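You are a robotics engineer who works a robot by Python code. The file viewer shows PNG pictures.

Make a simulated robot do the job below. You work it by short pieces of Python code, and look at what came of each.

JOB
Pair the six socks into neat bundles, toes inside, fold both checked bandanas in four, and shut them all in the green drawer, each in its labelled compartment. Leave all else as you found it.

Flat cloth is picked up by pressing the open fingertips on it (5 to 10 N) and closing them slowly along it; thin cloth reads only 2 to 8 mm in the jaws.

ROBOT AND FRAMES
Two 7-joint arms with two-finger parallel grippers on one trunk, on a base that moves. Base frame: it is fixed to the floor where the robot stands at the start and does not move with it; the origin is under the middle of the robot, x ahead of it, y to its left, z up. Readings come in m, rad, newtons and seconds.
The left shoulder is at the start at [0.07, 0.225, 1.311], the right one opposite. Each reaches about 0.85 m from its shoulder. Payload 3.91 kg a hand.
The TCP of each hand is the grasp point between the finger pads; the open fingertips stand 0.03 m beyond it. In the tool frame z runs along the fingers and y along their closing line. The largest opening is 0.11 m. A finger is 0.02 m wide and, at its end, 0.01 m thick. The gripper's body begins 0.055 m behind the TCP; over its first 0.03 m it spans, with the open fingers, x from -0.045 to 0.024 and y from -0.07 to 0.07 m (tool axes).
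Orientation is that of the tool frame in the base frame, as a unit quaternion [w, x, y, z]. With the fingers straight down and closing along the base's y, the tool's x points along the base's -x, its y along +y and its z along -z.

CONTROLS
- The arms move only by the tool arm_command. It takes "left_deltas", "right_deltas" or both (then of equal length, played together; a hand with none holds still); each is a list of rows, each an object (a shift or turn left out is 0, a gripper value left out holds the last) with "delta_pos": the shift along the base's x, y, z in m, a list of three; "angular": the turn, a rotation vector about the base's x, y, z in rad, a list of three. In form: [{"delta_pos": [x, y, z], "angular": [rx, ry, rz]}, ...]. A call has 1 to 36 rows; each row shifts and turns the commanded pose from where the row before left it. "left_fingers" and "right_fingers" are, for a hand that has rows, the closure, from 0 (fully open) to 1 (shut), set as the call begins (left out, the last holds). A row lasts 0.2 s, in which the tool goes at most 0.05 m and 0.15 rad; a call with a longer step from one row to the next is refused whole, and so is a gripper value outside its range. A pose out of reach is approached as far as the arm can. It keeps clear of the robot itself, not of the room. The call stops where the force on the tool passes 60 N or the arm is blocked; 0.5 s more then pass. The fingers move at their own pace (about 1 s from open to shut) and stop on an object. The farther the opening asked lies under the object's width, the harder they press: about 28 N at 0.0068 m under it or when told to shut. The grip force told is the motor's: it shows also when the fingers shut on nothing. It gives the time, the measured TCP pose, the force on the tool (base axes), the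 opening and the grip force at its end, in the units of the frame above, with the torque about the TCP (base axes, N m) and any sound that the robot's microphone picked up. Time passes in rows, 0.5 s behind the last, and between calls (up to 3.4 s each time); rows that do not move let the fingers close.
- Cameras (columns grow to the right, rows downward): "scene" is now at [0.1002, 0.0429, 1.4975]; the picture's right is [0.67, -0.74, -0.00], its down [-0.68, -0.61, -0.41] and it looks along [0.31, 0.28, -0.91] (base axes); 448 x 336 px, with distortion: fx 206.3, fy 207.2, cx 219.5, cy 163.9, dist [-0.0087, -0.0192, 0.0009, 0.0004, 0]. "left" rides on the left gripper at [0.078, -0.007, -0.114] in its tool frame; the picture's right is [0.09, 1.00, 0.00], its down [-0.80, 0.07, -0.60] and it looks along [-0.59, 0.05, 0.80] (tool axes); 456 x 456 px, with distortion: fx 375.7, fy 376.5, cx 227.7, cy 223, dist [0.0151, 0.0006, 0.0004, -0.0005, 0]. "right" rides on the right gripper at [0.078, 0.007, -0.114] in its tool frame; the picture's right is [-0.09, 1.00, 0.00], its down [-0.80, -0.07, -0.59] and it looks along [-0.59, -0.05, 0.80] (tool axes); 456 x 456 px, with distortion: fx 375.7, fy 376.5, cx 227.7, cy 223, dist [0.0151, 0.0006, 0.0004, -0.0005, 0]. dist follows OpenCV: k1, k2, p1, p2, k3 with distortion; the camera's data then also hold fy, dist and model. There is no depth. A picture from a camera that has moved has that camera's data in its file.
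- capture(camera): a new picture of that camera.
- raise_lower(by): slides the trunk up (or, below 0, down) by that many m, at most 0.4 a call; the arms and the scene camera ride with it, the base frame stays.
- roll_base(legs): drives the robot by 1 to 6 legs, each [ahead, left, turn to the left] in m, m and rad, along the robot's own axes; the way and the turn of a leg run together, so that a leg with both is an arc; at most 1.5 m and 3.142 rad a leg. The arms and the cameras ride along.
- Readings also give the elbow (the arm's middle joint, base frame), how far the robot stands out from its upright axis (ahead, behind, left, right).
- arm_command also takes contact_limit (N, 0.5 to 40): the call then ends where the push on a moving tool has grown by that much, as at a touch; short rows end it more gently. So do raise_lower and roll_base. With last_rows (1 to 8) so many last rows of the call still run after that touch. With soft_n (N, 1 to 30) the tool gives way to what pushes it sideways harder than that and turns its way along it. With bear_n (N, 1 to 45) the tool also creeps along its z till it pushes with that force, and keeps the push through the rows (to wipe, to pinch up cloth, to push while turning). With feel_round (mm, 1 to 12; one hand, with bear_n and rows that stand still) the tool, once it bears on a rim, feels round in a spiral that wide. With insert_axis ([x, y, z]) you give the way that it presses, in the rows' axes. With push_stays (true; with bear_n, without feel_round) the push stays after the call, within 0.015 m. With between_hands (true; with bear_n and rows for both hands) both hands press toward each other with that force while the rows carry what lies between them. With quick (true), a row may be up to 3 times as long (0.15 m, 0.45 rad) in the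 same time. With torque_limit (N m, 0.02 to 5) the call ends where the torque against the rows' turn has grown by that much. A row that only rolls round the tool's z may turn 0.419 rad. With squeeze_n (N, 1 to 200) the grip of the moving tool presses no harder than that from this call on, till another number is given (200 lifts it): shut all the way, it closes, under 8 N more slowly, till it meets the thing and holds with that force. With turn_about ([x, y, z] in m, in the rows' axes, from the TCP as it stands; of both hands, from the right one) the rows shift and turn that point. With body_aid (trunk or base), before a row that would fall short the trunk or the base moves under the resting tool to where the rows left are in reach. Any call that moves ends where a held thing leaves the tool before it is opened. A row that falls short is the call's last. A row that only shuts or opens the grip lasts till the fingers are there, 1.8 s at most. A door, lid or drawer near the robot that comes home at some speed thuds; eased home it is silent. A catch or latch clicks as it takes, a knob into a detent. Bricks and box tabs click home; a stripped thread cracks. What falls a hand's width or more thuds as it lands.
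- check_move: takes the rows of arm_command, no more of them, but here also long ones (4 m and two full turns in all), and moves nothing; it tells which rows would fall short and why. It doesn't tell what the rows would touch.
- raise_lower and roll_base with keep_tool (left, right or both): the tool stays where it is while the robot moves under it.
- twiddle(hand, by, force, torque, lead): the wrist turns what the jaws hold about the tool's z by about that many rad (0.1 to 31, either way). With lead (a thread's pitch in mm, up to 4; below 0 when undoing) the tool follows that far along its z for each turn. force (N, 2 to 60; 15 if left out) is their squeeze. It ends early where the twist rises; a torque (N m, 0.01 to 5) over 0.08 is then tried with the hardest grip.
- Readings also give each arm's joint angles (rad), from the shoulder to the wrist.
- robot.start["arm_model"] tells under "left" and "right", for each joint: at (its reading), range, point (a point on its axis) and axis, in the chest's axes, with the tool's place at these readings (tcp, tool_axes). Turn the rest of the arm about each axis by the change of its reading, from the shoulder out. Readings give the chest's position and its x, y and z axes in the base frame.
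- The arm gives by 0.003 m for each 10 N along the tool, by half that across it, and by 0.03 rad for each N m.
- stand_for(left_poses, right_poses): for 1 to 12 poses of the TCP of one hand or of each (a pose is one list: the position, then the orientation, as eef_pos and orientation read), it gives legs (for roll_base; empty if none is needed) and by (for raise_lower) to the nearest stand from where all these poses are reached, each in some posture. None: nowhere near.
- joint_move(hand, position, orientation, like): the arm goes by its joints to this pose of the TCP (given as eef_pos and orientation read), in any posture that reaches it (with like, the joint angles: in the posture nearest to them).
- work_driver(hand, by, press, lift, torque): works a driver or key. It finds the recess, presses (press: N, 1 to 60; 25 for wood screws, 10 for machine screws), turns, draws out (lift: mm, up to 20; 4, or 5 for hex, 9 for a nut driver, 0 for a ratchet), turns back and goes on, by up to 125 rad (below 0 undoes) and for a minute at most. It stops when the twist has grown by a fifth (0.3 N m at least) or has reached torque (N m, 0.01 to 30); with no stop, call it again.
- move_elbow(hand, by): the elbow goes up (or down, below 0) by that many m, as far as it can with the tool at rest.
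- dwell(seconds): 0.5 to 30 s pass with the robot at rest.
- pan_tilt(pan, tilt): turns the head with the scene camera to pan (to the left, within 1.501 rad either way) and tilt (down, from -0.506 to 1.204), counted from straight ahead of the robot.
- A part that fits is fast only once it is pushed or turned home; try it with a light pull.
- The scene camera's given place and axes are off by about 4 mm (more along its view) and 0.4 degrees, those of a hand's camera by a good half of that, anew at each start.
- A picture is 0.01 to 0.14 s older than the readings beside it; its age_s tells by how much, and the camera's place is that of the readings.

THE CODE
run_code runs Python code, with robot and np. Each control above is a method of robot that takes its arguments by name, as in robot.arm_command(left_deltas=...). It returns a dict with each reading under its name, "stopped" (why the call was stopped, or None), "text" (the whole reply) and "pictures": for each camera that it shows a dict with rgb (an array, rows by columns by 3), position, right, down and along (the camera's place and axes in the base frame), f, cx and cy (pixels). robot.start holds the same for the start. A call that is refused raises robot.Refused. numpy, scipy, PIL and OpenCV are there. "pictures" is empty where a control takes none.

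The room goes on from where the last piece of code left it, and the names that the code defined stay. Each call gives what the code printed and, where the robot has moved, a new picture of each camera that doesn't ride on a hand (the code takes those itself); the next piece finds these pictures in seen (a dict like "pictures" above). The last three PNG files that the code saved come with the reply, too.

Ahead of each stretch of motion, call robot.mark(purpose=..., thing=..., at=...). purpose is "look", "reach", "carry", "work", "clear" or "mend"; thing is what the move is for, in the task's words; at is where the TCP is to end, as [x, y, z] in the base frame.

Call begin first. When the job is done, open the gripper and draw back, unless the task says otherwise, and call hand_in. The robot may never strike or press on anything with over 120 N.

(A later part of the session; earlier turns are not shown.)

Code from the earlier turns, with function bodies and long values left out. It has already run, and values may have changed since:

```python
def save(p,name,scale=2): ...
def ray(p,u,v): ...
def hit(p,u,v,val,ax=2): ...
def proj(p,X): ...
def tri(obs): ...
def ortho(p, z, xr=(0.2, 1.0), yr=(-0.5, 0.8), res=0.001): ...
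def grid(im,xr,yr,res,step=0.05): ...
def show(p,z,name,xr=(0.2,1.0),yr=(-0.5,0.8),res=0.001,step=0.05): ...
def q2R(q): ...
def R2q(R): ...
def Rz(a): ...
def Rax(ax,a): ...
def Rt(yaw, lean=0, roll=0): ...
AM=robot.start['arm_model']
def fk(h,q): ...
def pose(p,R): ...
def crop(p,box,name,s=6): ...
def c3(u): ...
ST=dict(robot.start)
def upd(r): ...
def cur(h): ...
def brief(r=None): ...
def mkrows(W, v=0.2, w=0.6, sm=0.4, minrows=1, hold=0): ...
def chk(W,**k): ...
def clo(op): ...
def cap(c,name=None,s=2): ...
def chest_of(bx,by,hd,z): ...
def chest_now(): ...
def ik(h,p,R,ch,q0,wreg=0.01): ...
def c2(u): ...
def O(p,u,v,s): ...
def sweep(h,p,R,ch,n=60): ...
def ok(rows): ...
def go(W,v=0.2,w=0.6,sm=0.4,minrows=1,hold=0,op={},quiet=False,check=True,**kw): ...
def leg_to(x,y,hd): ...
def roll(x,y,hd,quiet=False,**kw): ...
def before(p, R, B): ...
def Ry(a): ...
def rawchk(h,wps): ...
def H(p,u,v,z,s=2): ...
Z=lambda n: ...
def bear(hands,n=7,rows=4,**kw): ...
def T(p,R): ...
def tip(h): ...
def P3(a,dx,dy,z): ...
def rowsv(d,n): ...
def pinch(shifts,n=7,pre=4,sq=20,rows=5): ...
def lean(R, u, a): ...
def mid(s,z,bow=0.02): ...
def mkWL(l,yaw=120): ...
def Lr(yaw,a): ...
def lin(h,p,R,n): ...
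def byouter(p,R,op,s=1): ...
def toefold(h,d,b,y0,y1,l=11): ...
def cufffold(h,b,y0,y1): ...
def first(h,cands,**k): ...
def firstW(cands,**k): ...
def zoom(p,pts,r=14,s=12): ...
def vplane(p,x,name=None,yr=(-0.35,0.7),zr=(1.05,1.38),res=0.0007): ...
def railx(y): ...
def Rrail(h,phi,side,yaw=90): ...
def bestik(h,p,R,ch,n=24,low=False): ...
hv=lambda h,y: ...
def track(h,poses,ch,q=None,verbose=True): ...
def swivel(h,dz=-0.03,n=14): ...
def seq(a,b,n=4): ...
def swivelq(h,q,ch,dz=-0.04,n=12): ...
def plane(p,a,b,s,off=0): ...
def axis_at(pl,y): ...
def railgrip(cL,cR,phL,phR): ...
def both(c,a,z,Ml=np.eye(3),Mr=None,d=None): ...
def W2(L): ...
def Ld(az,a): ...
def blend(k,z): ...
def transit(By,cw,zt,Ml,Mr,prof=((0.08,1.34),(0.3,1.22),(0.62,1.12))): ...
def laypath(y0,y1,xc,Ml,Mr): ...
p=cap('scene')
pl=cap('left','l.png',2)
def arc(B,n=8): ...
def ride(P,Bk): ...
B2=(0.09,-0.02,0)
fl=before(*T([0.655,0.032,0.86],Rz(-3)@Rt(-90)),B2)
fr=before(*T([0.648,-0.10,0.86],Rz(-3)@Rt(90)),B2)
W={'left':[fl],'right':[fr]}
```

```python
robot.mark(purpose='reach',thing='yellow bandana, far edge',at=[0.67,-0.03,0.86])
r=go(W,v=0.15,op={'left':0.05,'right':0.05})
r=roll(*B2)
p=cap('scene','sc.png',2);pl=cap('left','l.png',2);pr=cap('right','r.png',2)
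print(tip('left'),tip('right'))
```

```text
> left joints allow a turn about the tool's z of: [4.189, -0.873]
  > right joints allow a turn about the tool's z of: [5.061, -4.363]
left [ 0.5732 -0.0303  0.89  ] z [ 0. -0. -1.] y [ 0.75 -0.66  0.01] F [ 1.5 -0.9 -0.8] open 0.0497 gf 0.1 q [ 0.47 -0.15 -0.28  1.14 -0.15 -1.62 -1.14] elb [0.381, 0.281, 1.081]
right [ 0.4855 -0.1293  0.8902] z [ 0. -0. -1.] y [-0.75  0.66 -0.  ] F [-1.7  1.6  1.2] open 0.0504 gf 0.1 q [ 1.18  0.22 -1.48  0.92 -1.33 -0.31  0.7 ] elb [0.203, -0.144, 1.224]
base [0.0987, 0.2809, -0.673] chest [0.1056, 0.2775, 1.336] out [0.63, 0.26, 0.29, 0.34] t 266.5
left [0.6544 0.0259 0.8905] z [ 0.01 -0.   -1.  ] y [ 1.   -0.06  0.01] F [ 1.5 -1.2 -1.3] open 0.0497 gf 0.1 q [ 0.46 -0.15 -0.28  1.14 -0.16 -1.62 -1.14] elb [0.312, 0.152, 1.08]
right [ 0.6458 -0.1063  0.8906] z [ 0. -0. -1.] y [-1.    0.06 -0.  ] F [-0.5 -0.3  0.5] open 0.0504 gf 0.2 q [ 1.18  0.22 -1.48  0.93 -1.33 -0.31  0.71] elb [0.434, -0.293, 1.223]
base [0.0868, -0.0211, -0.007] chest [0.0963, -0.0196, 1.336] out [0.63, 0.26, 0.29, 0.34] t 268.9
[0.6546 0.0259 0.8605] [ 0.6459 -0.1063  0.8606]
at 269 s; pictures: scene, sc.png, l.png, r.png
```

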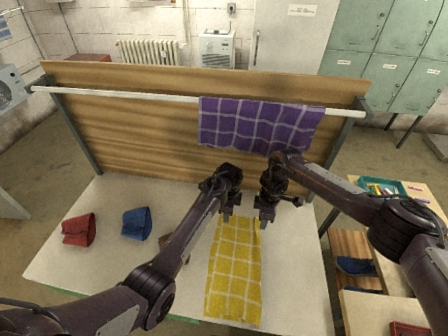

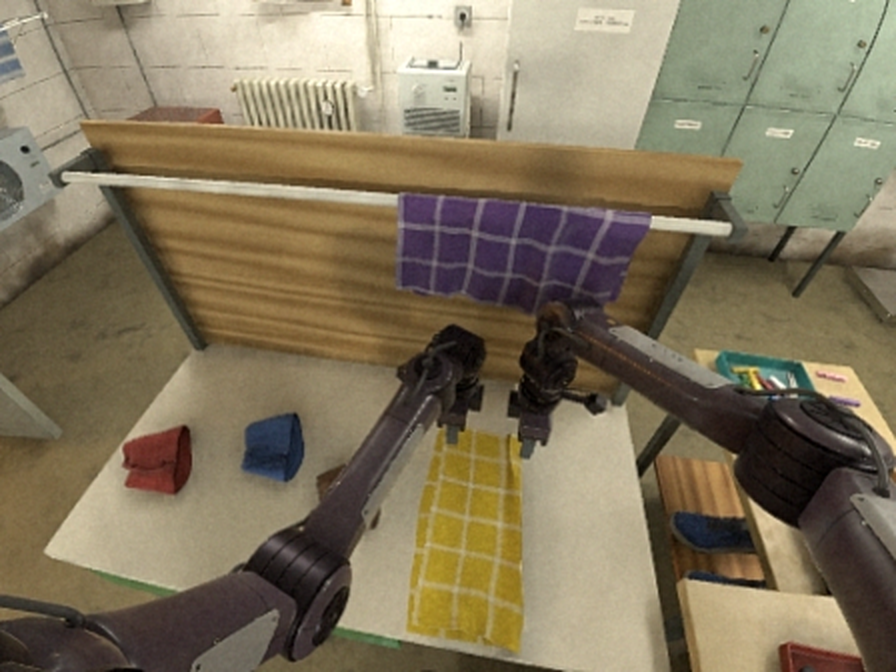

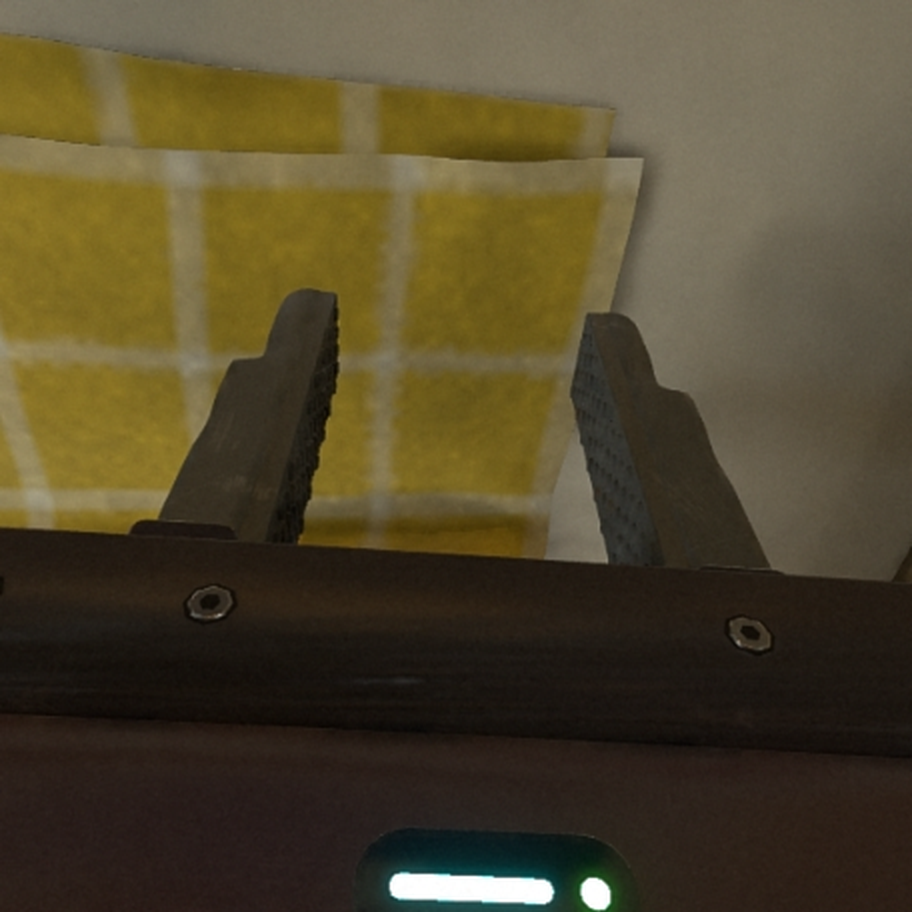

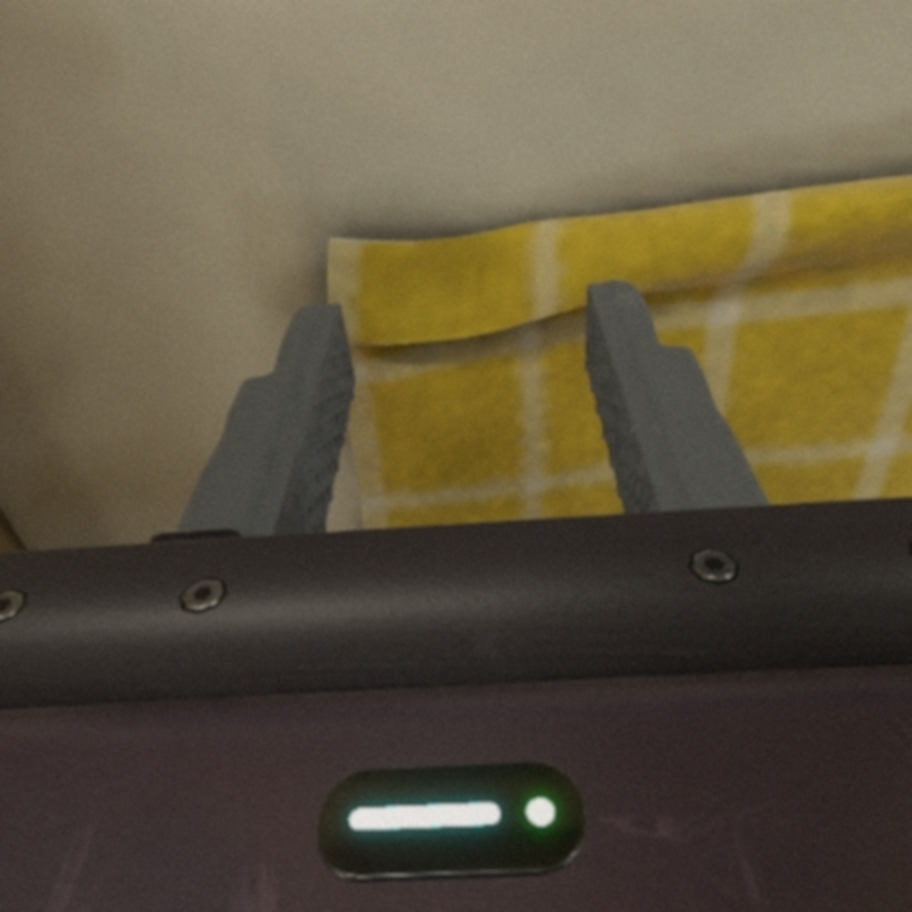

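```python
show(pl,0.804,'tl.png',xr=(0.55,0.75),yr=(-0.15,0.11),res=0.0003,step=0.02)
show(pr,0.804,'tr.png',xr=(0.55,0.75),yr=(-0.15,0.11),res=0.0003,step=0.02)
show(p,0.803,'top.png',xr=(0.28,0.75),yr=(-0.2,0.15),res=0.0005,step=0.02)
for n,uv in dict(topcorner=(643,158),botcorner=(615,110),e=(612,310)).items(): print(n,H(pl,*uv,0.804).round(4))
for z in (0.804,0.81,0.815,0.82):
  print(z,[H(pr,*uv,z).round(4) for uv in ((329,238),(365,346),(545,220))])
```

```text
topcorner [0.7024 0.0496 0.804 ]
botcorner [0.6933 0.0608 0.804 ]
e [0.7011 0.0066 0.804 ]
0.804 [array([ 0.6807, -0.1122,  0.804 ]), array([ 0.6783, -0.0779,  0.804 ]), array([ 0.6214, -0.1084,  0.804 ])]
0.81 [array([ 0.6793, -0.1143,  0.81  ]), array([ 0.677, -0.081,  0.81 ]), array([ 0.6218, -0.1106,  0.81  ])]
0.815 [array([ 0.6781, -0.1161,  0.815 ]), array([ 0.6759, -0.0836,  0.815 ]), array([ 0.6221, -0.1125,  0.815 ])]
0.82 [array([ 0.6769, -0.1178,  0.82  ]), array([ 0.6748, -0.0862,  0.82  ]), array([ 0.6224, -0.1143,  0.82  ])]
at 269 s; pictures: tl.png, tr.png, top.png
```

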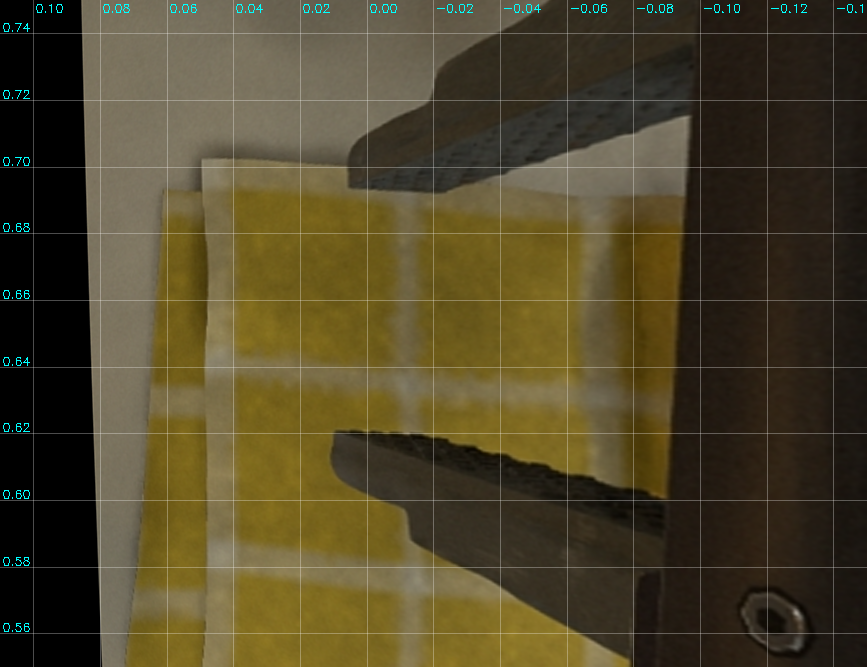

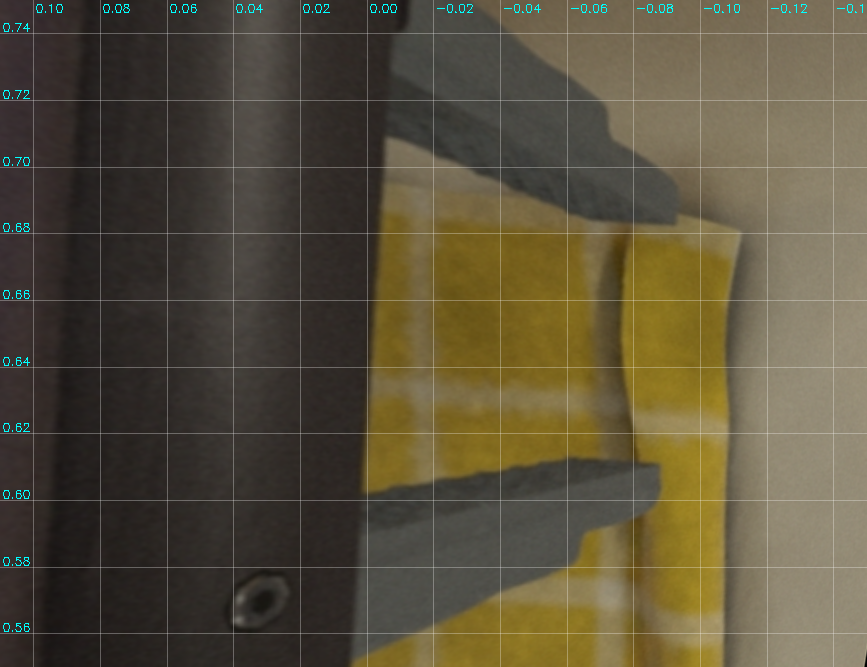

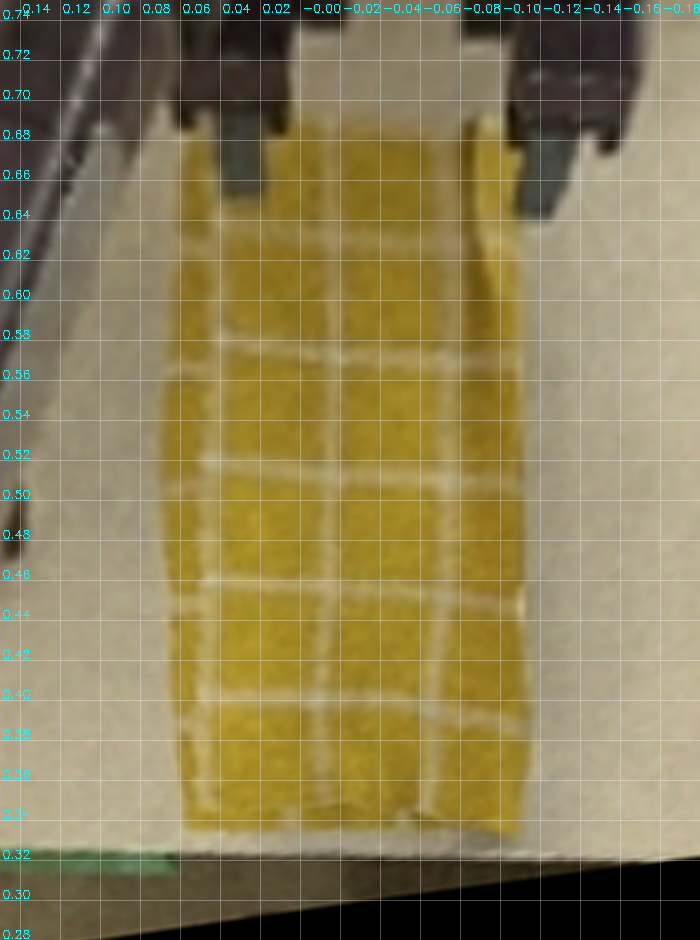

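```python
RL=Rz(-3)@Rt(-90);RR=Rz(-3)@Rt(90)
robot.mark(purpose='reach',thing='yellow bandana, far edge',at=[0.66,-0.035,0.835])
W={'left':[T([0.663,0.031,0.83],RL),T([0.664,0.031,0.807],RL)],'right':[T([0.655,-0.101,0.83],RR),T([0.656,-0.100,0.807],RR)]}
r=go(W,v=[0.08,0.04],op={'left':0.042,'right':0.042})
robot.mark(purpose='work',thing='yellow bandana, pinch the far edge',at=[0.64,-0.035,0.833])
r=pinch({'left':[-0.0185,0.001],'right':[-0.0185,0.001]},rows=6)
pl=cap('left','l.png',2);pr=cap('right','r.png',2)
```

```text
> left joints allow a turn about the tool's z of: [4.189, -0.524]
  > right joints allow a turn about the tool's z of: [4.538, -4.189]
left [0.6651 0.0303 0.8364] z [ 0.  0. -1.] y [ 1.   -0.06  0.  ] F [-0.3 -1.9 -0.6] open 0.0424 gf 0.1 q [ 0.52 -0.14 -0.29  0.92 -0.15 -1.45 -1.15] elb [0.327, 0.154, 1.089]
right [ 0.6568 -0.1013  0.8369] z [-0.  0. -1.] y [-1.    0.05  0.  ] F [-0.5 -0.1  1. ] open 0.0413 gf 0.1 q [ 1.12  0.08 -1.53  0.63 -1.2  -0.26  0.55] elb [0.431, -0.251, 1.206]
base [0.087, -0.0215, -0.007] chest [0.0978, -0.0213, 1.336] out [0.63, 0.26, 0.29, 0.3] t 271.7
pressed [('left', array([0.6667, 0.0293, 0.8322]), [0.2, -1.9, 6.4]), ('right', array([ 0.6568, -0.101 ,  0.8316]), [-2.6, -0.6, 5.9])]
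  > left joints allow a turn about the tool's z of: [4.189, -0.524]
  > right joints allow a turn about the tool's z of: [4.363, -4.189]
left [0.648  0.0301 0.8323] z [ 0. -0. -1.] y [ 1.   -0.05  0.  ] F [ 2.2 -0.9  8.6] open 0.0021 gf 27.1 q [ 0.46 -0.13 -0.3   1.   -0.16 -1.46 -1.13] elb [0.311, 0.157, 1.079]
right [ 0.6385 -0.0997  0.8317] z [ 0.  0. -1.] y [-1.    0.05 -0.  ] F [ 0.5 -1.   6.4] open 0.0018 gf 27.8 q [ 1.09  0.13 -1.52  0.76 -1.2  -0.31  0.6 ] elb [0.426, -0.269, 1.199]
base [0.087, -0.0215, -0.007] chest [0.0955, -0.0216, 1.3361] out [0.62, 0.26, 0.29, 0.32] t 276.6
at 277 s; pictures: scene, l.png, r.png
```

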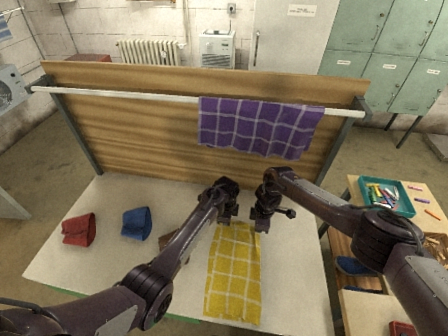

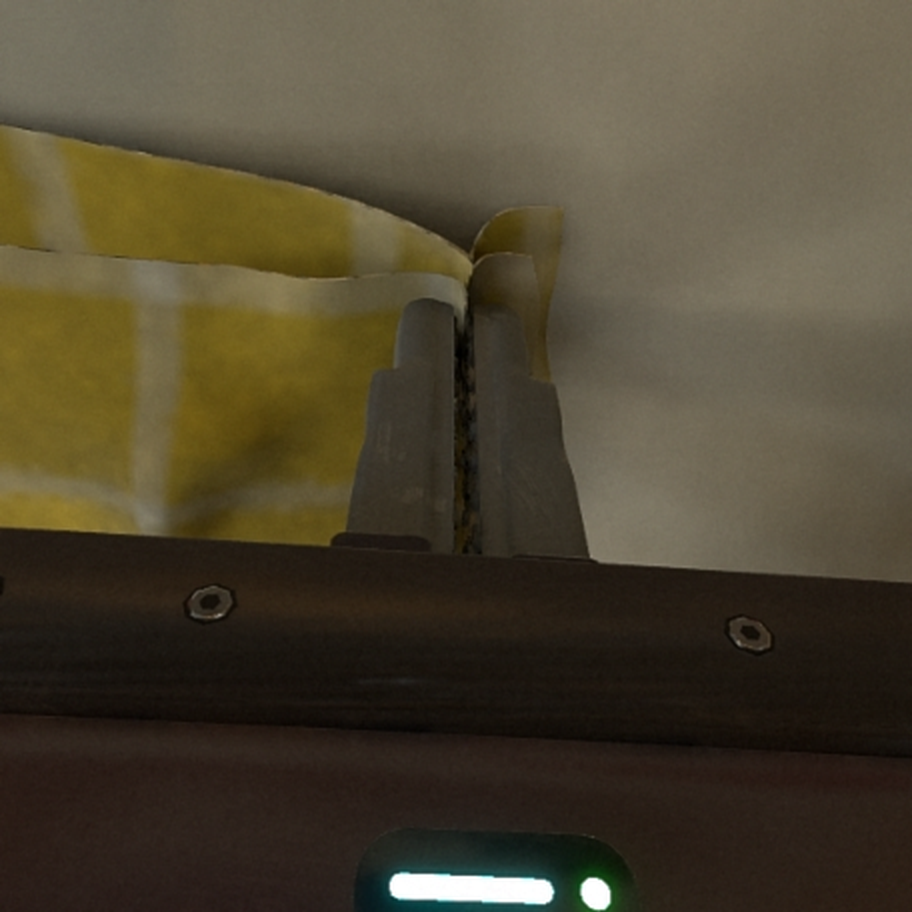

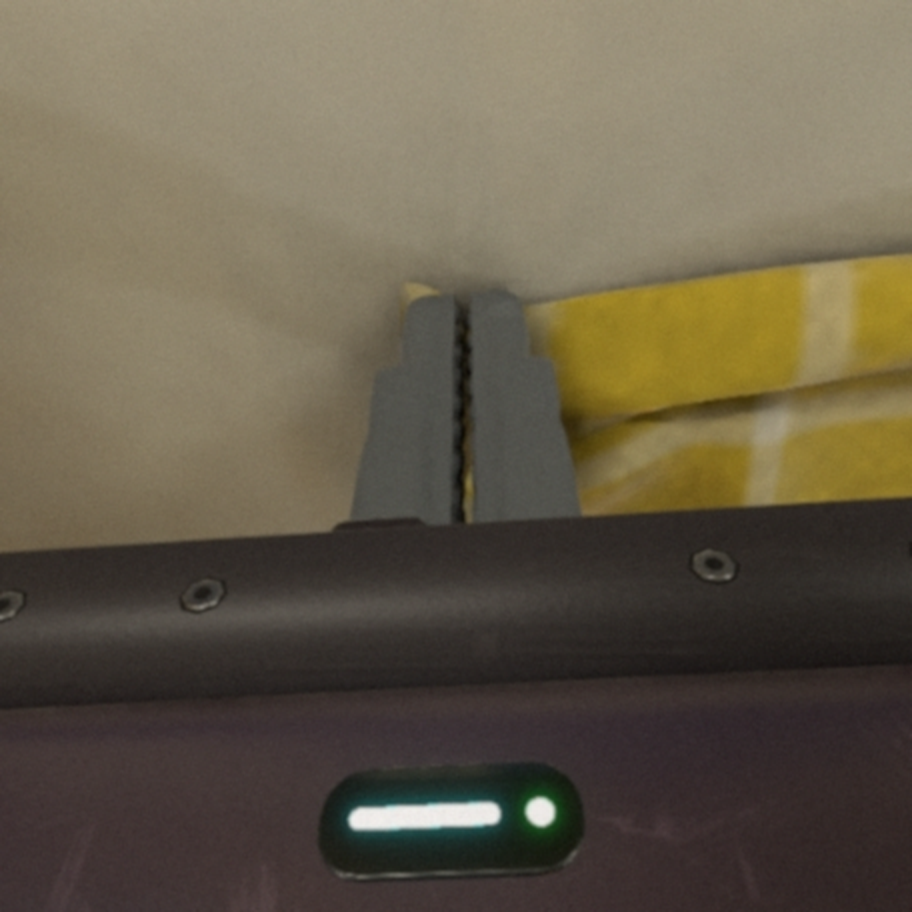

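```python
def foldpose(x,z,a,yl,yr,skew=0,yaw=0):
    return T([x+skew,yl,z],Ry(a)@Rz(yaw)@Rt(-90)),T([x-skew,yr,z],Ry(a)@Rz(yaw)@Rt(90))
YL,YR=0.030,-0.0995
L1=[foldpose(0.640,0.822,0,YL,YR,0.0045,-3),foldpose(0.615,0.866,3,YL,YR,0.004,-3),foldpose(0.565,0.900,8,YL,YR,0.003,-2),foldpose(0.51,0.908,12,YL,YR,0.002,-1)]
L2=[foldpose(0.455,0.885,17,YL,YR,0.001),foldpose(0.415,0.845,22,YL,YR),foldpose(0.397,0.822,25,YL,YR)]
chk(W2(L1+L2),v=0.1)
robot.mark(purpose='work',thing='yellow bandana, second fold',at=[0.39,-0.035,0.85])
r=go(W2(L1),v=[0.05,0.09,0.1,0.1])
p=cap('scene','sc.png',2);pl=cap('left','l.png',2);pr=cap('right','r.png',2)
```

```text
20 rows: every row is in reach
  > left joints allow a turn about the tool's z of: [2.618, -0.524]
  > right joints allow a turn about the tool's z of: [1.745, -4.712]
left [0.5041 0.0309 0.9329] z [ 0.2   0.01 -0.98] y [ 0.98 -0.02  0.2 ] F [ 1.7  1.2 -1.8] open 0.0021 gf 16.7 q [-0.02  0.13 -0.55  1.94 -0.14 -1.7  -0.89] elb [0.175, 0.231, 1.037]
right [ 0.501 -0.101  0.934] z [ 0.2  -0.   -0.98] y [-0.98  0.02 -0.2 ] F [ 0.9 -1.1 -0.2] open 0.0021 gf 17.5 q [ 1.34  0.51 -1.8   1.88 -1.26 -0.49  1.36] elb [0.422, -0.378, 1.27]
base [0.087, -0.0215, -0.007] chest [0.0959, -0.0216, 1.3358] out [0.46, 0.26, 0.32, 0.42] t 279.9
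at 280 s; pictures: scene, sc.png, l.png, r.png
```

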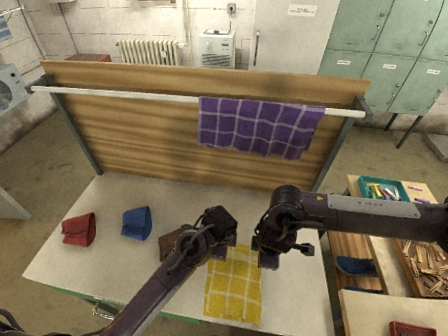

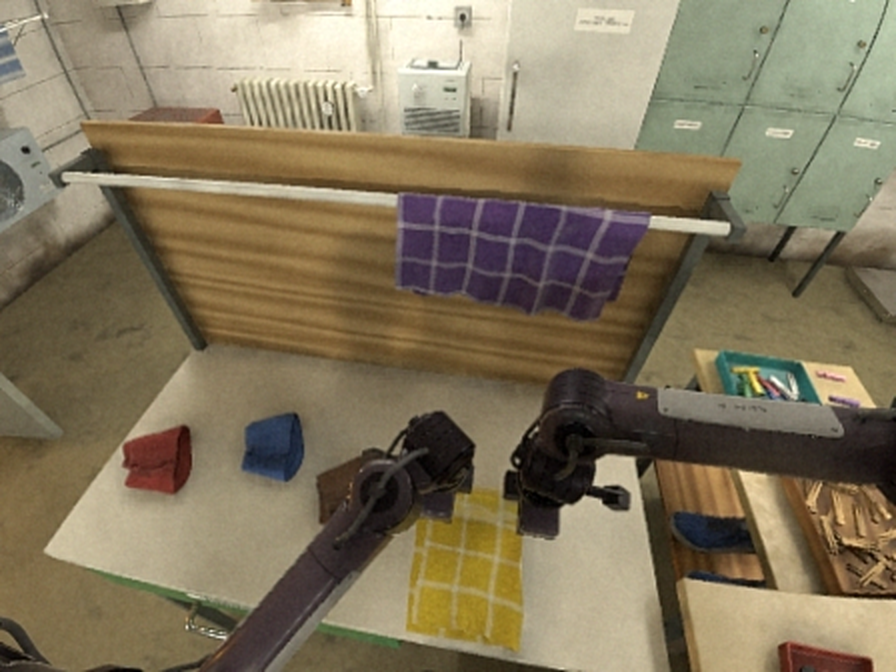

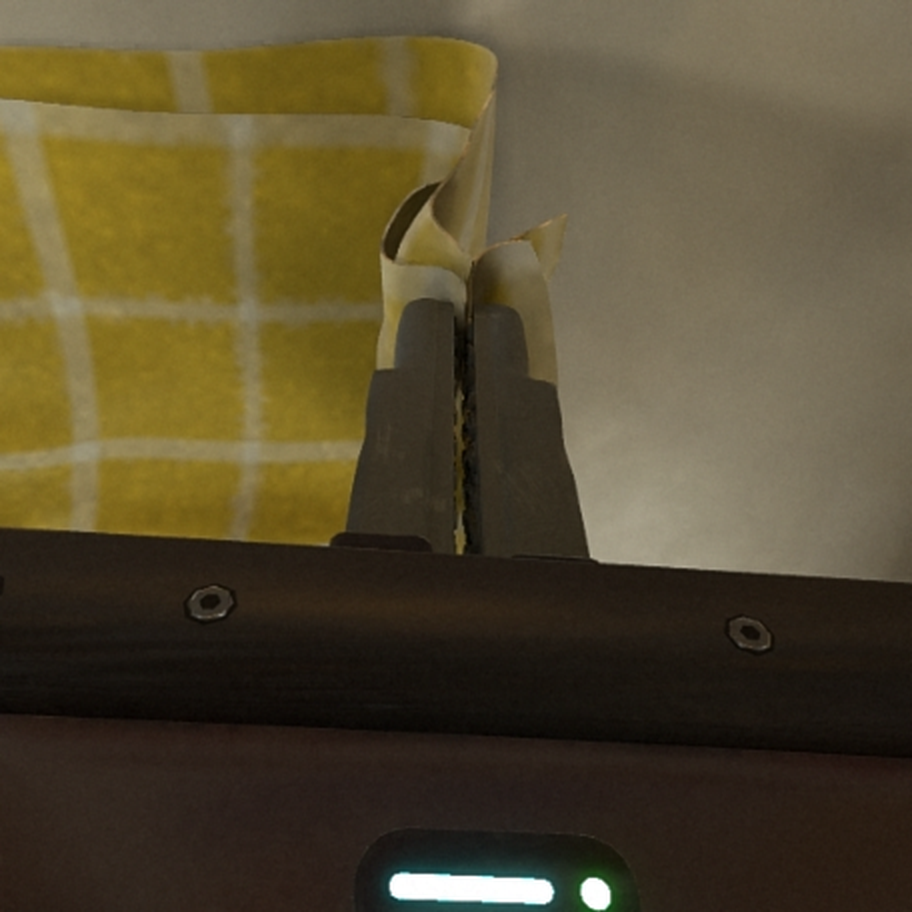

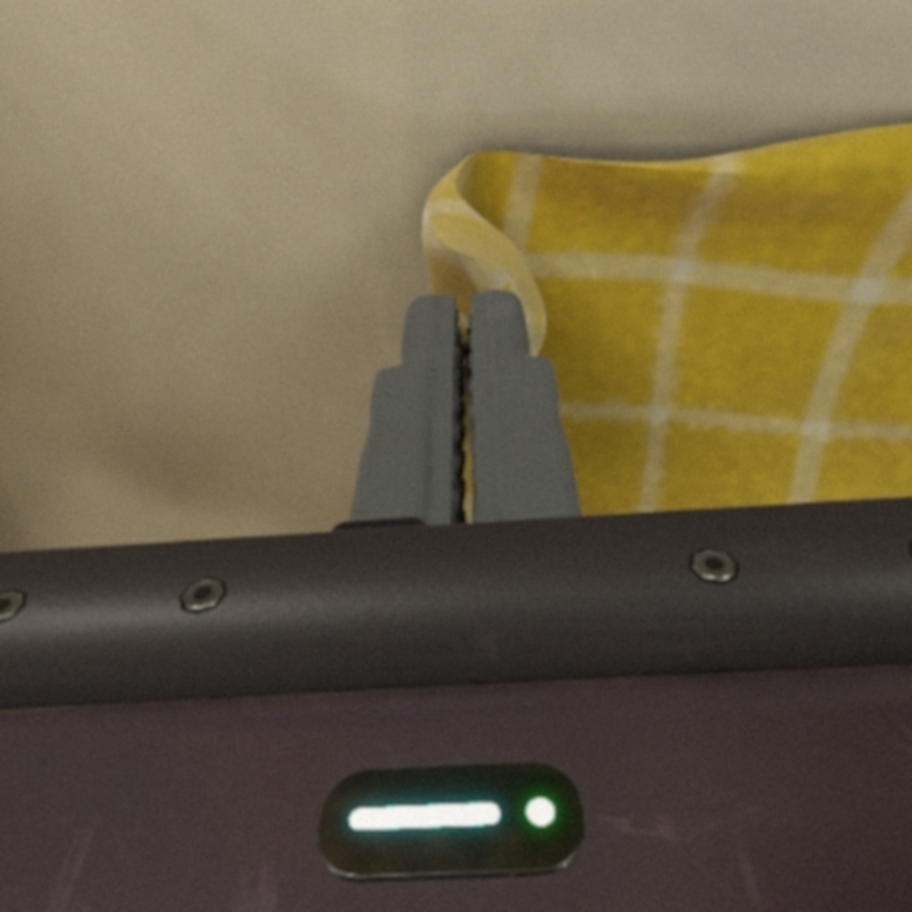

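```python
L2=[foldpose(0.465,0.888,17,YL,YR,0.001),foldpose(0.432,0.852,22,YL,YR),foldpose(0.418,0.824,25,YL,YR)]
r=go(W2(L2),v=[0.1,0.09,0.06])
p=cap('scene','sc.png',2);pl=cap('left','l.png',2);pr=cap('right','r.png',2)
```

```text
> left joints allow a turn about the tool's z of: [2.967, -2.967]
  > right joints allow a turn about the tool's z of: [5.061, -4.887]
left [0.4058 0.03   0.8521] z [ 0.42 -0.   -0.91] y [0.91 0.01 0.42] F [ 1.6  0.5 -1.1] open 0.0021 gf 16.7 q [ 0.34  0.67 -1.47  2.01  0.18 -1.33 -0.24] elb [0.248, 0.373, 1.103]
right [ 0.4061 -0.0985  0.8507] z [ 0.43 -0.   -0.9 ] y [-0.9  -0.   -0.43] F [-1.3 -0.7  0.8] open 0.0021 gf 17.2 q [ 1.15  0.44 -2.1   1.98 -0.95 -1.07  1.4 ] elb [0.409, -0.36, 1.213]
base [0.087, -0.0215, -0.007] chest [0.0951, -0.0208, 1.3365] out [0.4, 0.26, 0.46, 0.41] t 283.6
at 284 s; pictures: scene, sc.png, l.png, r.png
```

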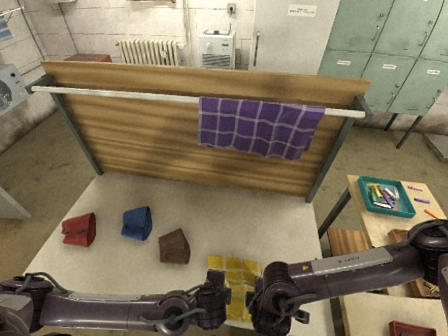

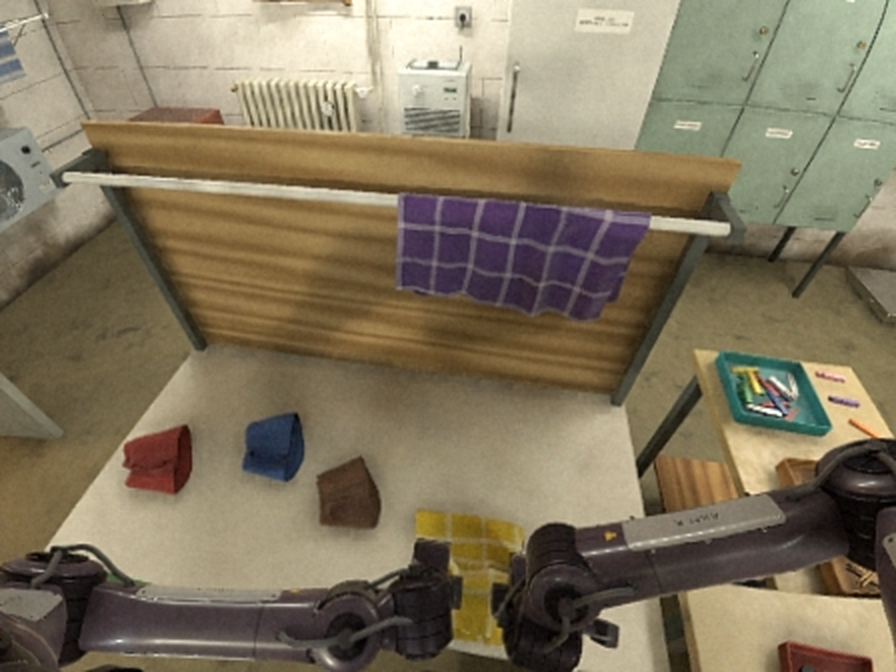

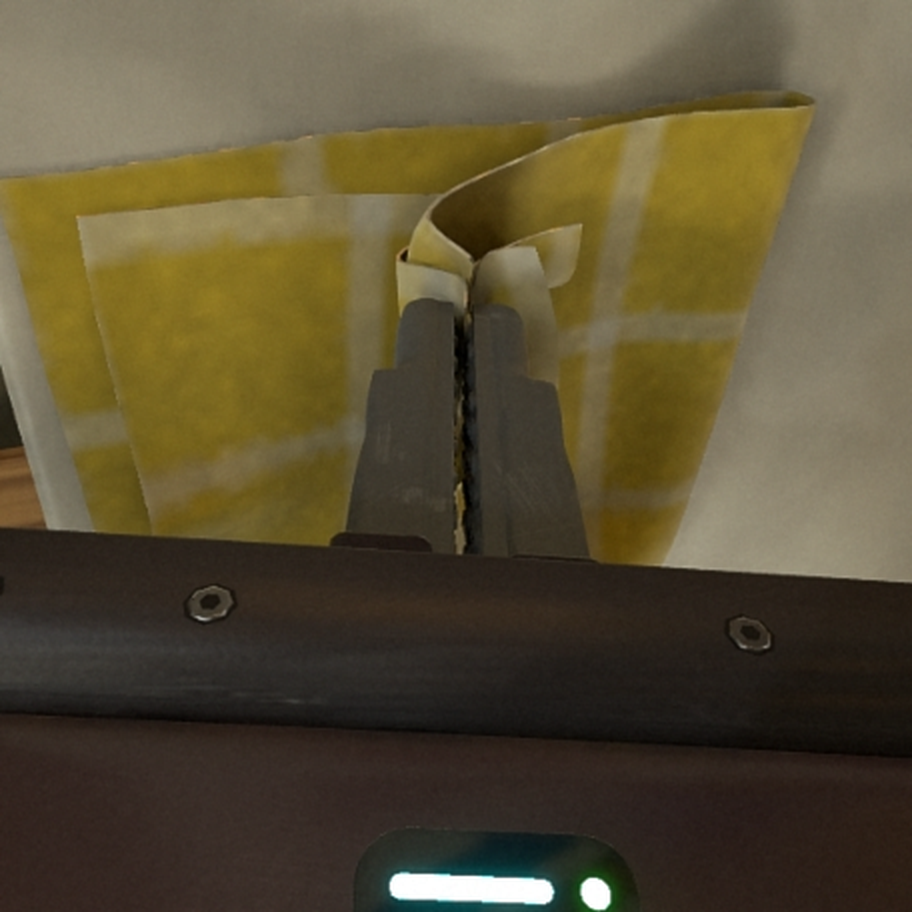

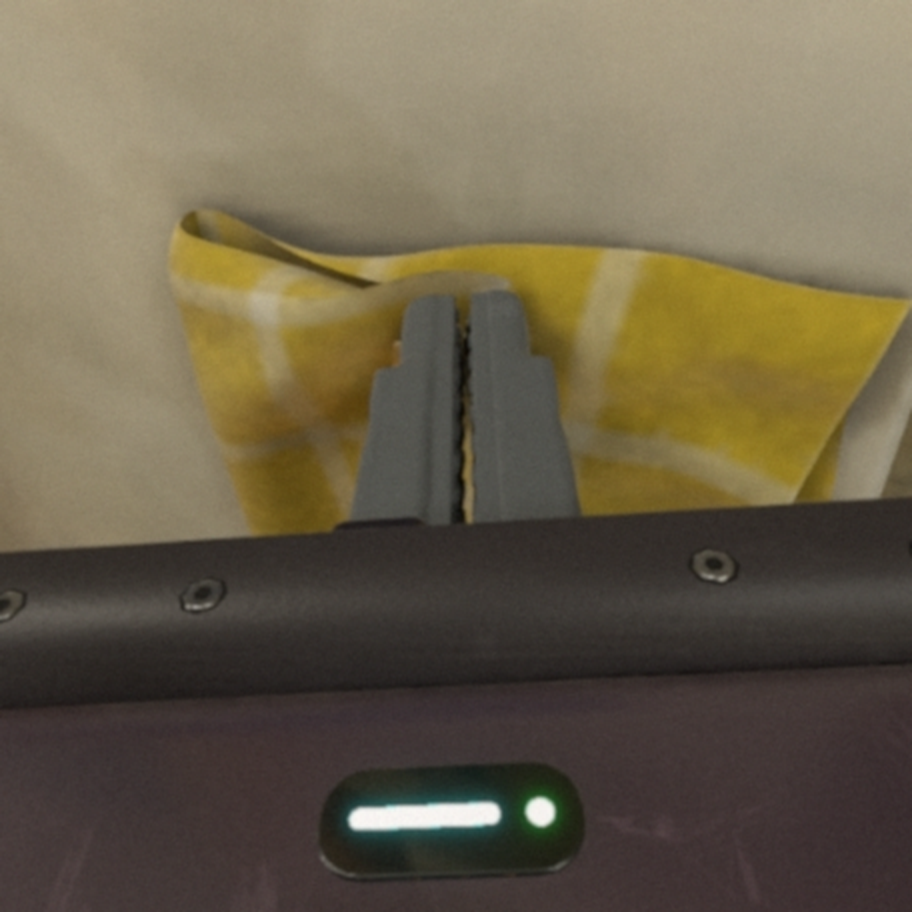

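```python
for n,uv,z in [('bot near corner',(0,180),0.803),('bot stripe1',(302,140),0.803),('bot stripe2',(565,122),0.803),('bot stripe3 (mid)',(765,97),0.804),('fold',(815,100),0.807),('flap stripe4',(648,120),0.812),('top near corner',(77,216),0.805),('top s1',(372,197),0.805)]:
    print(n,H(pl,*uv,z).round(4))
for n,uv,z in [('near corner',(908,300),0.805),('s1',(626,250),0.805),('s2',(375,258),0.805),('s3',(207,212),0.805),('fold',(172,260),0.81),('flap s4',(265,310),0.815)]:
    print(n,H(pr,*uv,z).round(4))
print(tip('left'),tip('right'))
show(p,0.806,'top.png',xr=(0.28,0.62),yr=(-0.2,0.15),res=0.0005,step=0.02)
```

```text
bot near corner [0.3396 0.0609 0.803 ]
bot stripe1 [0.3918 0.0663 0.803 ]
bot stripe2 [0.4514 0.0686 0.803 ]
bot stripe3 (mid) [0.5079 0.0735 0.804 ]
fold [0.5218 0.0734 0.807 ]
flap stripe4 [0.4668 0.071  0.812 ]
top near corner [0.3501 0.0548 0.805 ]
top s1 [0.4056 0.0552 0.805 ]
near corner [ 0.3361 -0.1094  0.805 ]
s1 [ 0.3878 -0.114   0.805 ]
s2 [ 0.449  -0.1061  0.805 ]
s3 [ 0.499  -0.1137  0.805 ]
fold [ 0.5117 -0.1012  0.81  ]
flap s4 [ 0.4786 -0.0931  0.815 ]
[0.4185 0.0299 0.8249] [ 0.419  -0.0985  0.8236]
at 284 s; pictures: top.png
```

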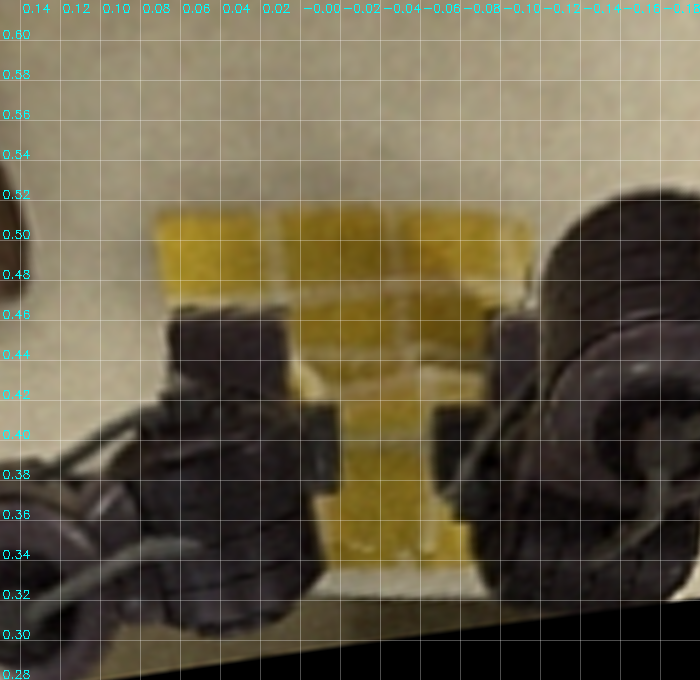

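```python
r=go(W2([foldpose(0.400,0.818,27,0.031,-0.100,0.005)]),v=0.05)
pl=cap('left','l.png',2);pr=cap('right','r.png',2)
```

```text
> left joints allow a turn about the tool's z of: [5.061, -4.712]
  > right joints allow a turn about the tool's z of: [2.793, -2.793]
left [0.3916 0.0309 0.8443] z [ 0.45  0.   -0.89] y [0.89 0.   0.45] F [ 2.2  0.4 -2.4] open 0.0021 gf 16.8 q [ 0.48  0.67 -1.7   2.    0.3  -1.33 -0.18] elb [0.276, 0.373, 1.116]
right [ 0.3808 -0.0996  0.8447] z [ 0.46 -0.   -0.89] y [-0.89 -0.01 -0.46] F [ 0.1 -0.4  0.7] open 0.0021 gf 17.3 q [ 1.09  0.43 -2.13  2.   -0.95 -1.18  1.43] elb [0.402, -0.357, 1.197]
base [0.087, -0.0215, -0.007] chest [0.095, -0.0208, 1.3365] out [0.39, 0.26, 0.46, 0.41] t 285.1
at 285 s; pictures: scene, l.png, r.png
```

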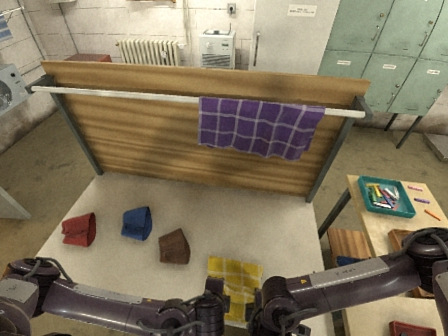

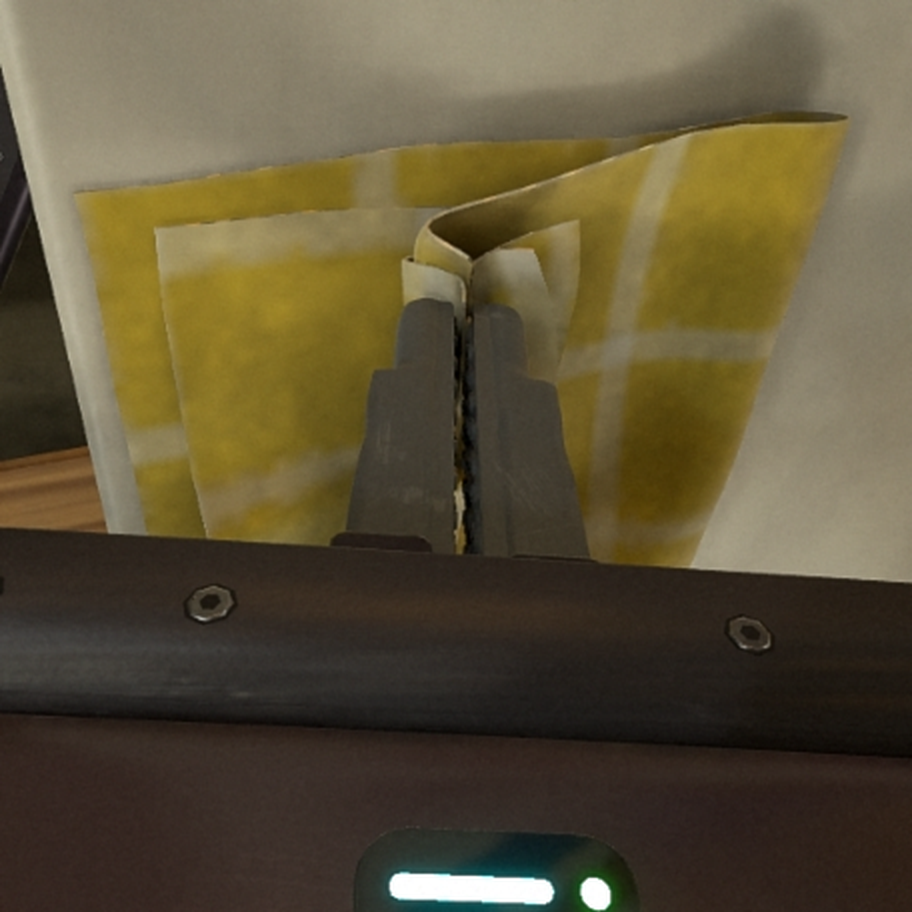

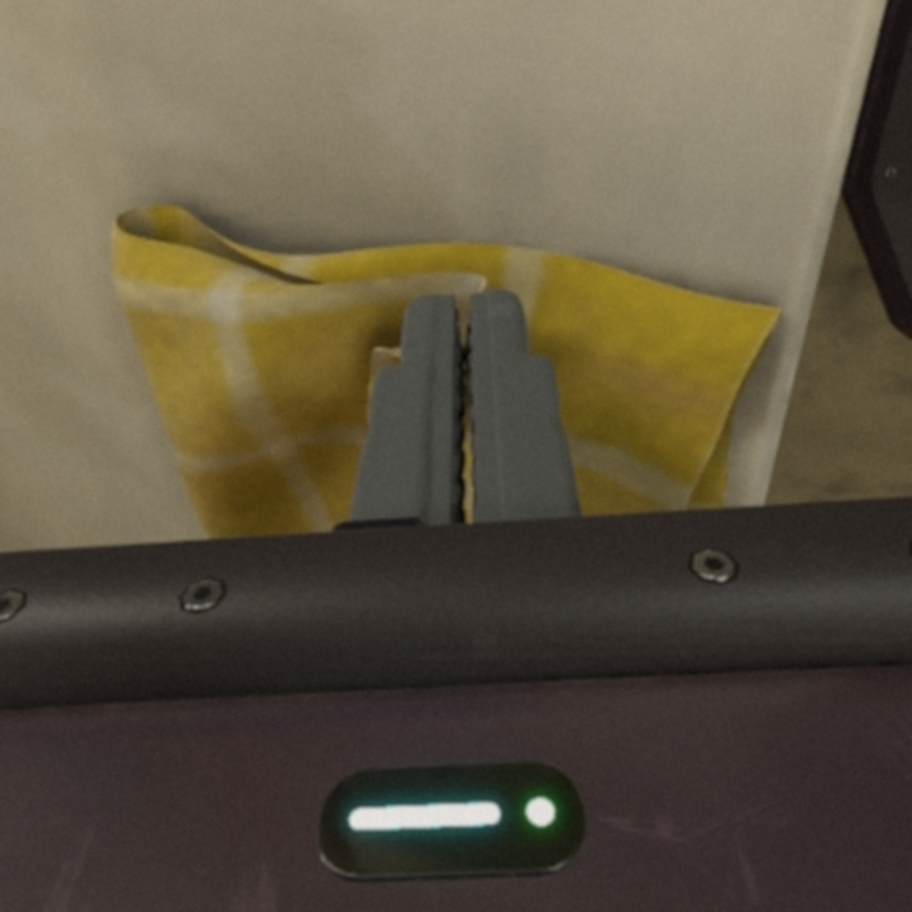

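```python
robot.mark(purpose='clear',thing='yellow bandana',at=[0.365,-0.035,0.85])
r=go(W2([foldpose(0.399,0.819,27,0.031,-0.100,0.005),foldpose(0.385,0.824,24,0.031,-0.100,0.005),foldpose(0.372,0.822,18,0.031,-0.100,0.004)]),v=[0.004,0.04,0.04],op={'left':0.04,'right':0.04})
pl=cap('left','l.png',2);pr=cap('right','r.png',2)
```

```text
> left joints allow a turn about the tool's z of: [5.061, -4.363]
  > right joints allow a turn about the tool's z of: [2.793, -5.061]
left [0.3665 0.0307 0.8505] z [ 0.31  0.   -0.95] y [ 0.95 -0.01  0.31] F [ 2.2 -0.8 -1.3] open 0.0403 gf 0.1 q [ 0.13  0.66 -1.3   2.06  0.11 -1.38 -0.32] elb [0.203, 0.371, 1.09]
right [ 0.3594 -0.0999  0.8511] z [ 0.31  0.   -0.95] y [-0.95  0.01 -0.31] F [ 1.2 -1.1  1.2] open 0.04 gf 0.2 q [ 1.06  0.47 -2.02  2.04 -1.11 -1.02  1.49] elb [0.395, -0.368, 1.192]
base [0.087, -0.0215, -0.007] chest [0.0947, -0.0208, 1.3356] out [0.38, 0.26, 0.46, 0.42] t 287.9
at 288 s; pictures: scene, l.png, r.png
```

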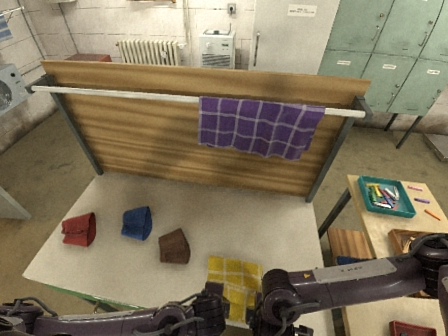

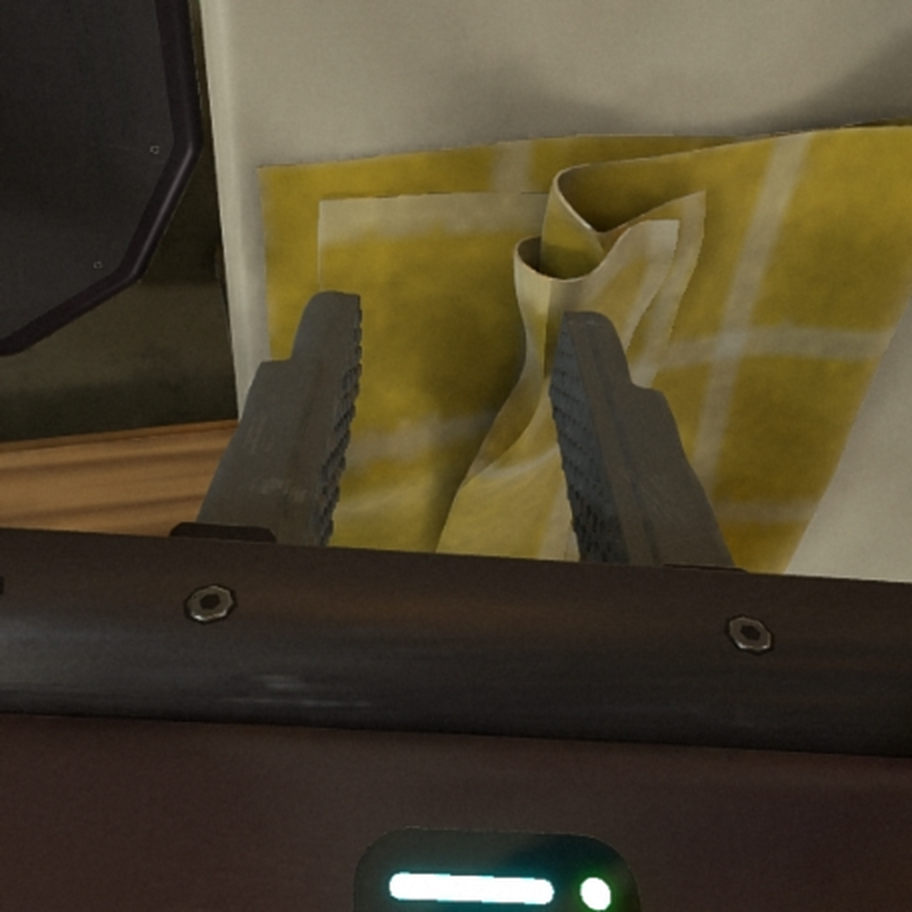

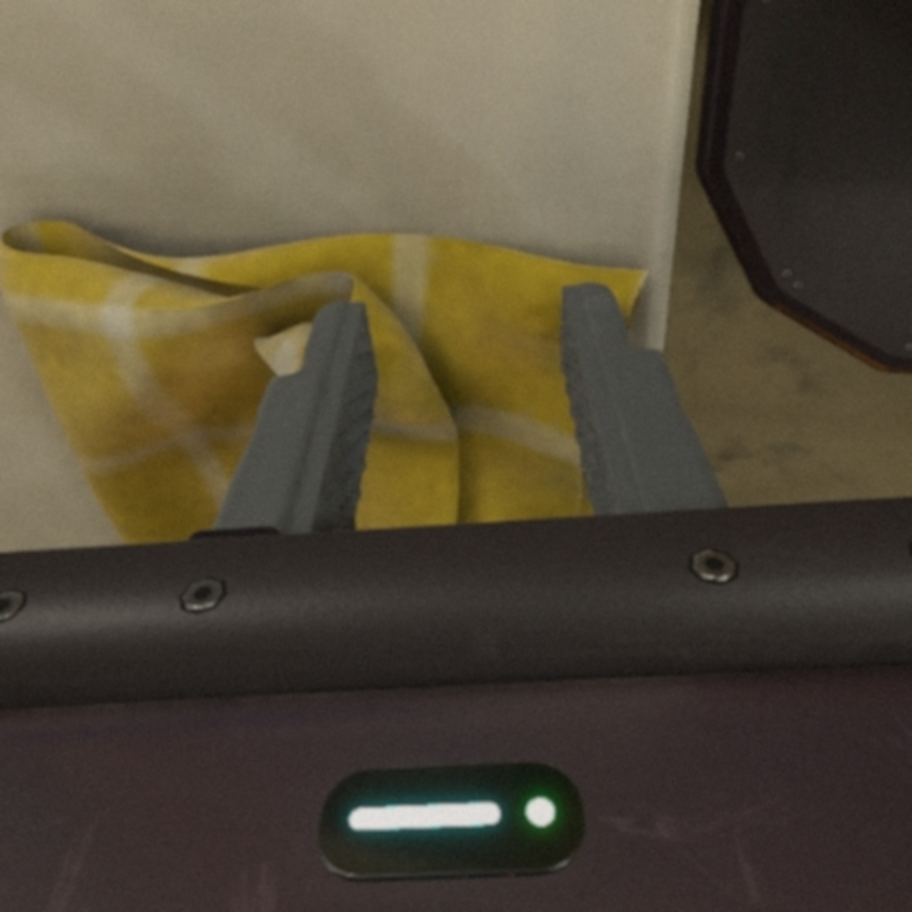

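```python
robot.mark(purpose='work',thing='yellow bandana, stroke the hem flat',at=[0.41,-0.03,0.865])
r=go(W2([foldpose(0.376,0.836,14,0.031,-0.099,0.004),foldpose(0.395,0.84,5,0.033,-0.094,0.003),foldpose(0.412,0.834,-3,0.034,-0.090,0.002)]),v=0.07,op={'left':0.06,'right':0.06})
p=cap('scene','sc.png',2);pl=cap('left','l.png',2);pr=cap('right','r.png',2)
```

```text
> left joints allow a turn about the tool's z of: [2.094, -0.524]
  > right joints allow a turn about the tool's z of: [1.745, -2.793]
left [0.415  0.0338 0.8633] z [-0.06 -0.   -1.  ] y [ 1.    0.   -0.06] F [ 1.3 -0.4 -0.1] open 0.0603 gf 0.1 q [-0.23  0.07 -0.49  1.9  -0.15 -1.71 -0.92] elb [0.112, 0.215, 1.04]
right [ 0.4109 -0.0899  0.8644] z [-0.05 -0.   -1.  ] y [-1.   -0.    0.05] F [-1.7  0.5  0.1] open 0.0601 gf 0.0 q [ 1.13  0.46 -1.81  1.82 -1.25 -0.44  1.32] elb [0.408, -0.365, 1.214]
base [0.087, -0.0215, -0.007] chest [0.0951, -0.0212, 1.3356] out [0.42, 0.26, 0.3, 0.41] t 289.8
at 290 s; pictures: scene, sc.png, l.png, r.png
```

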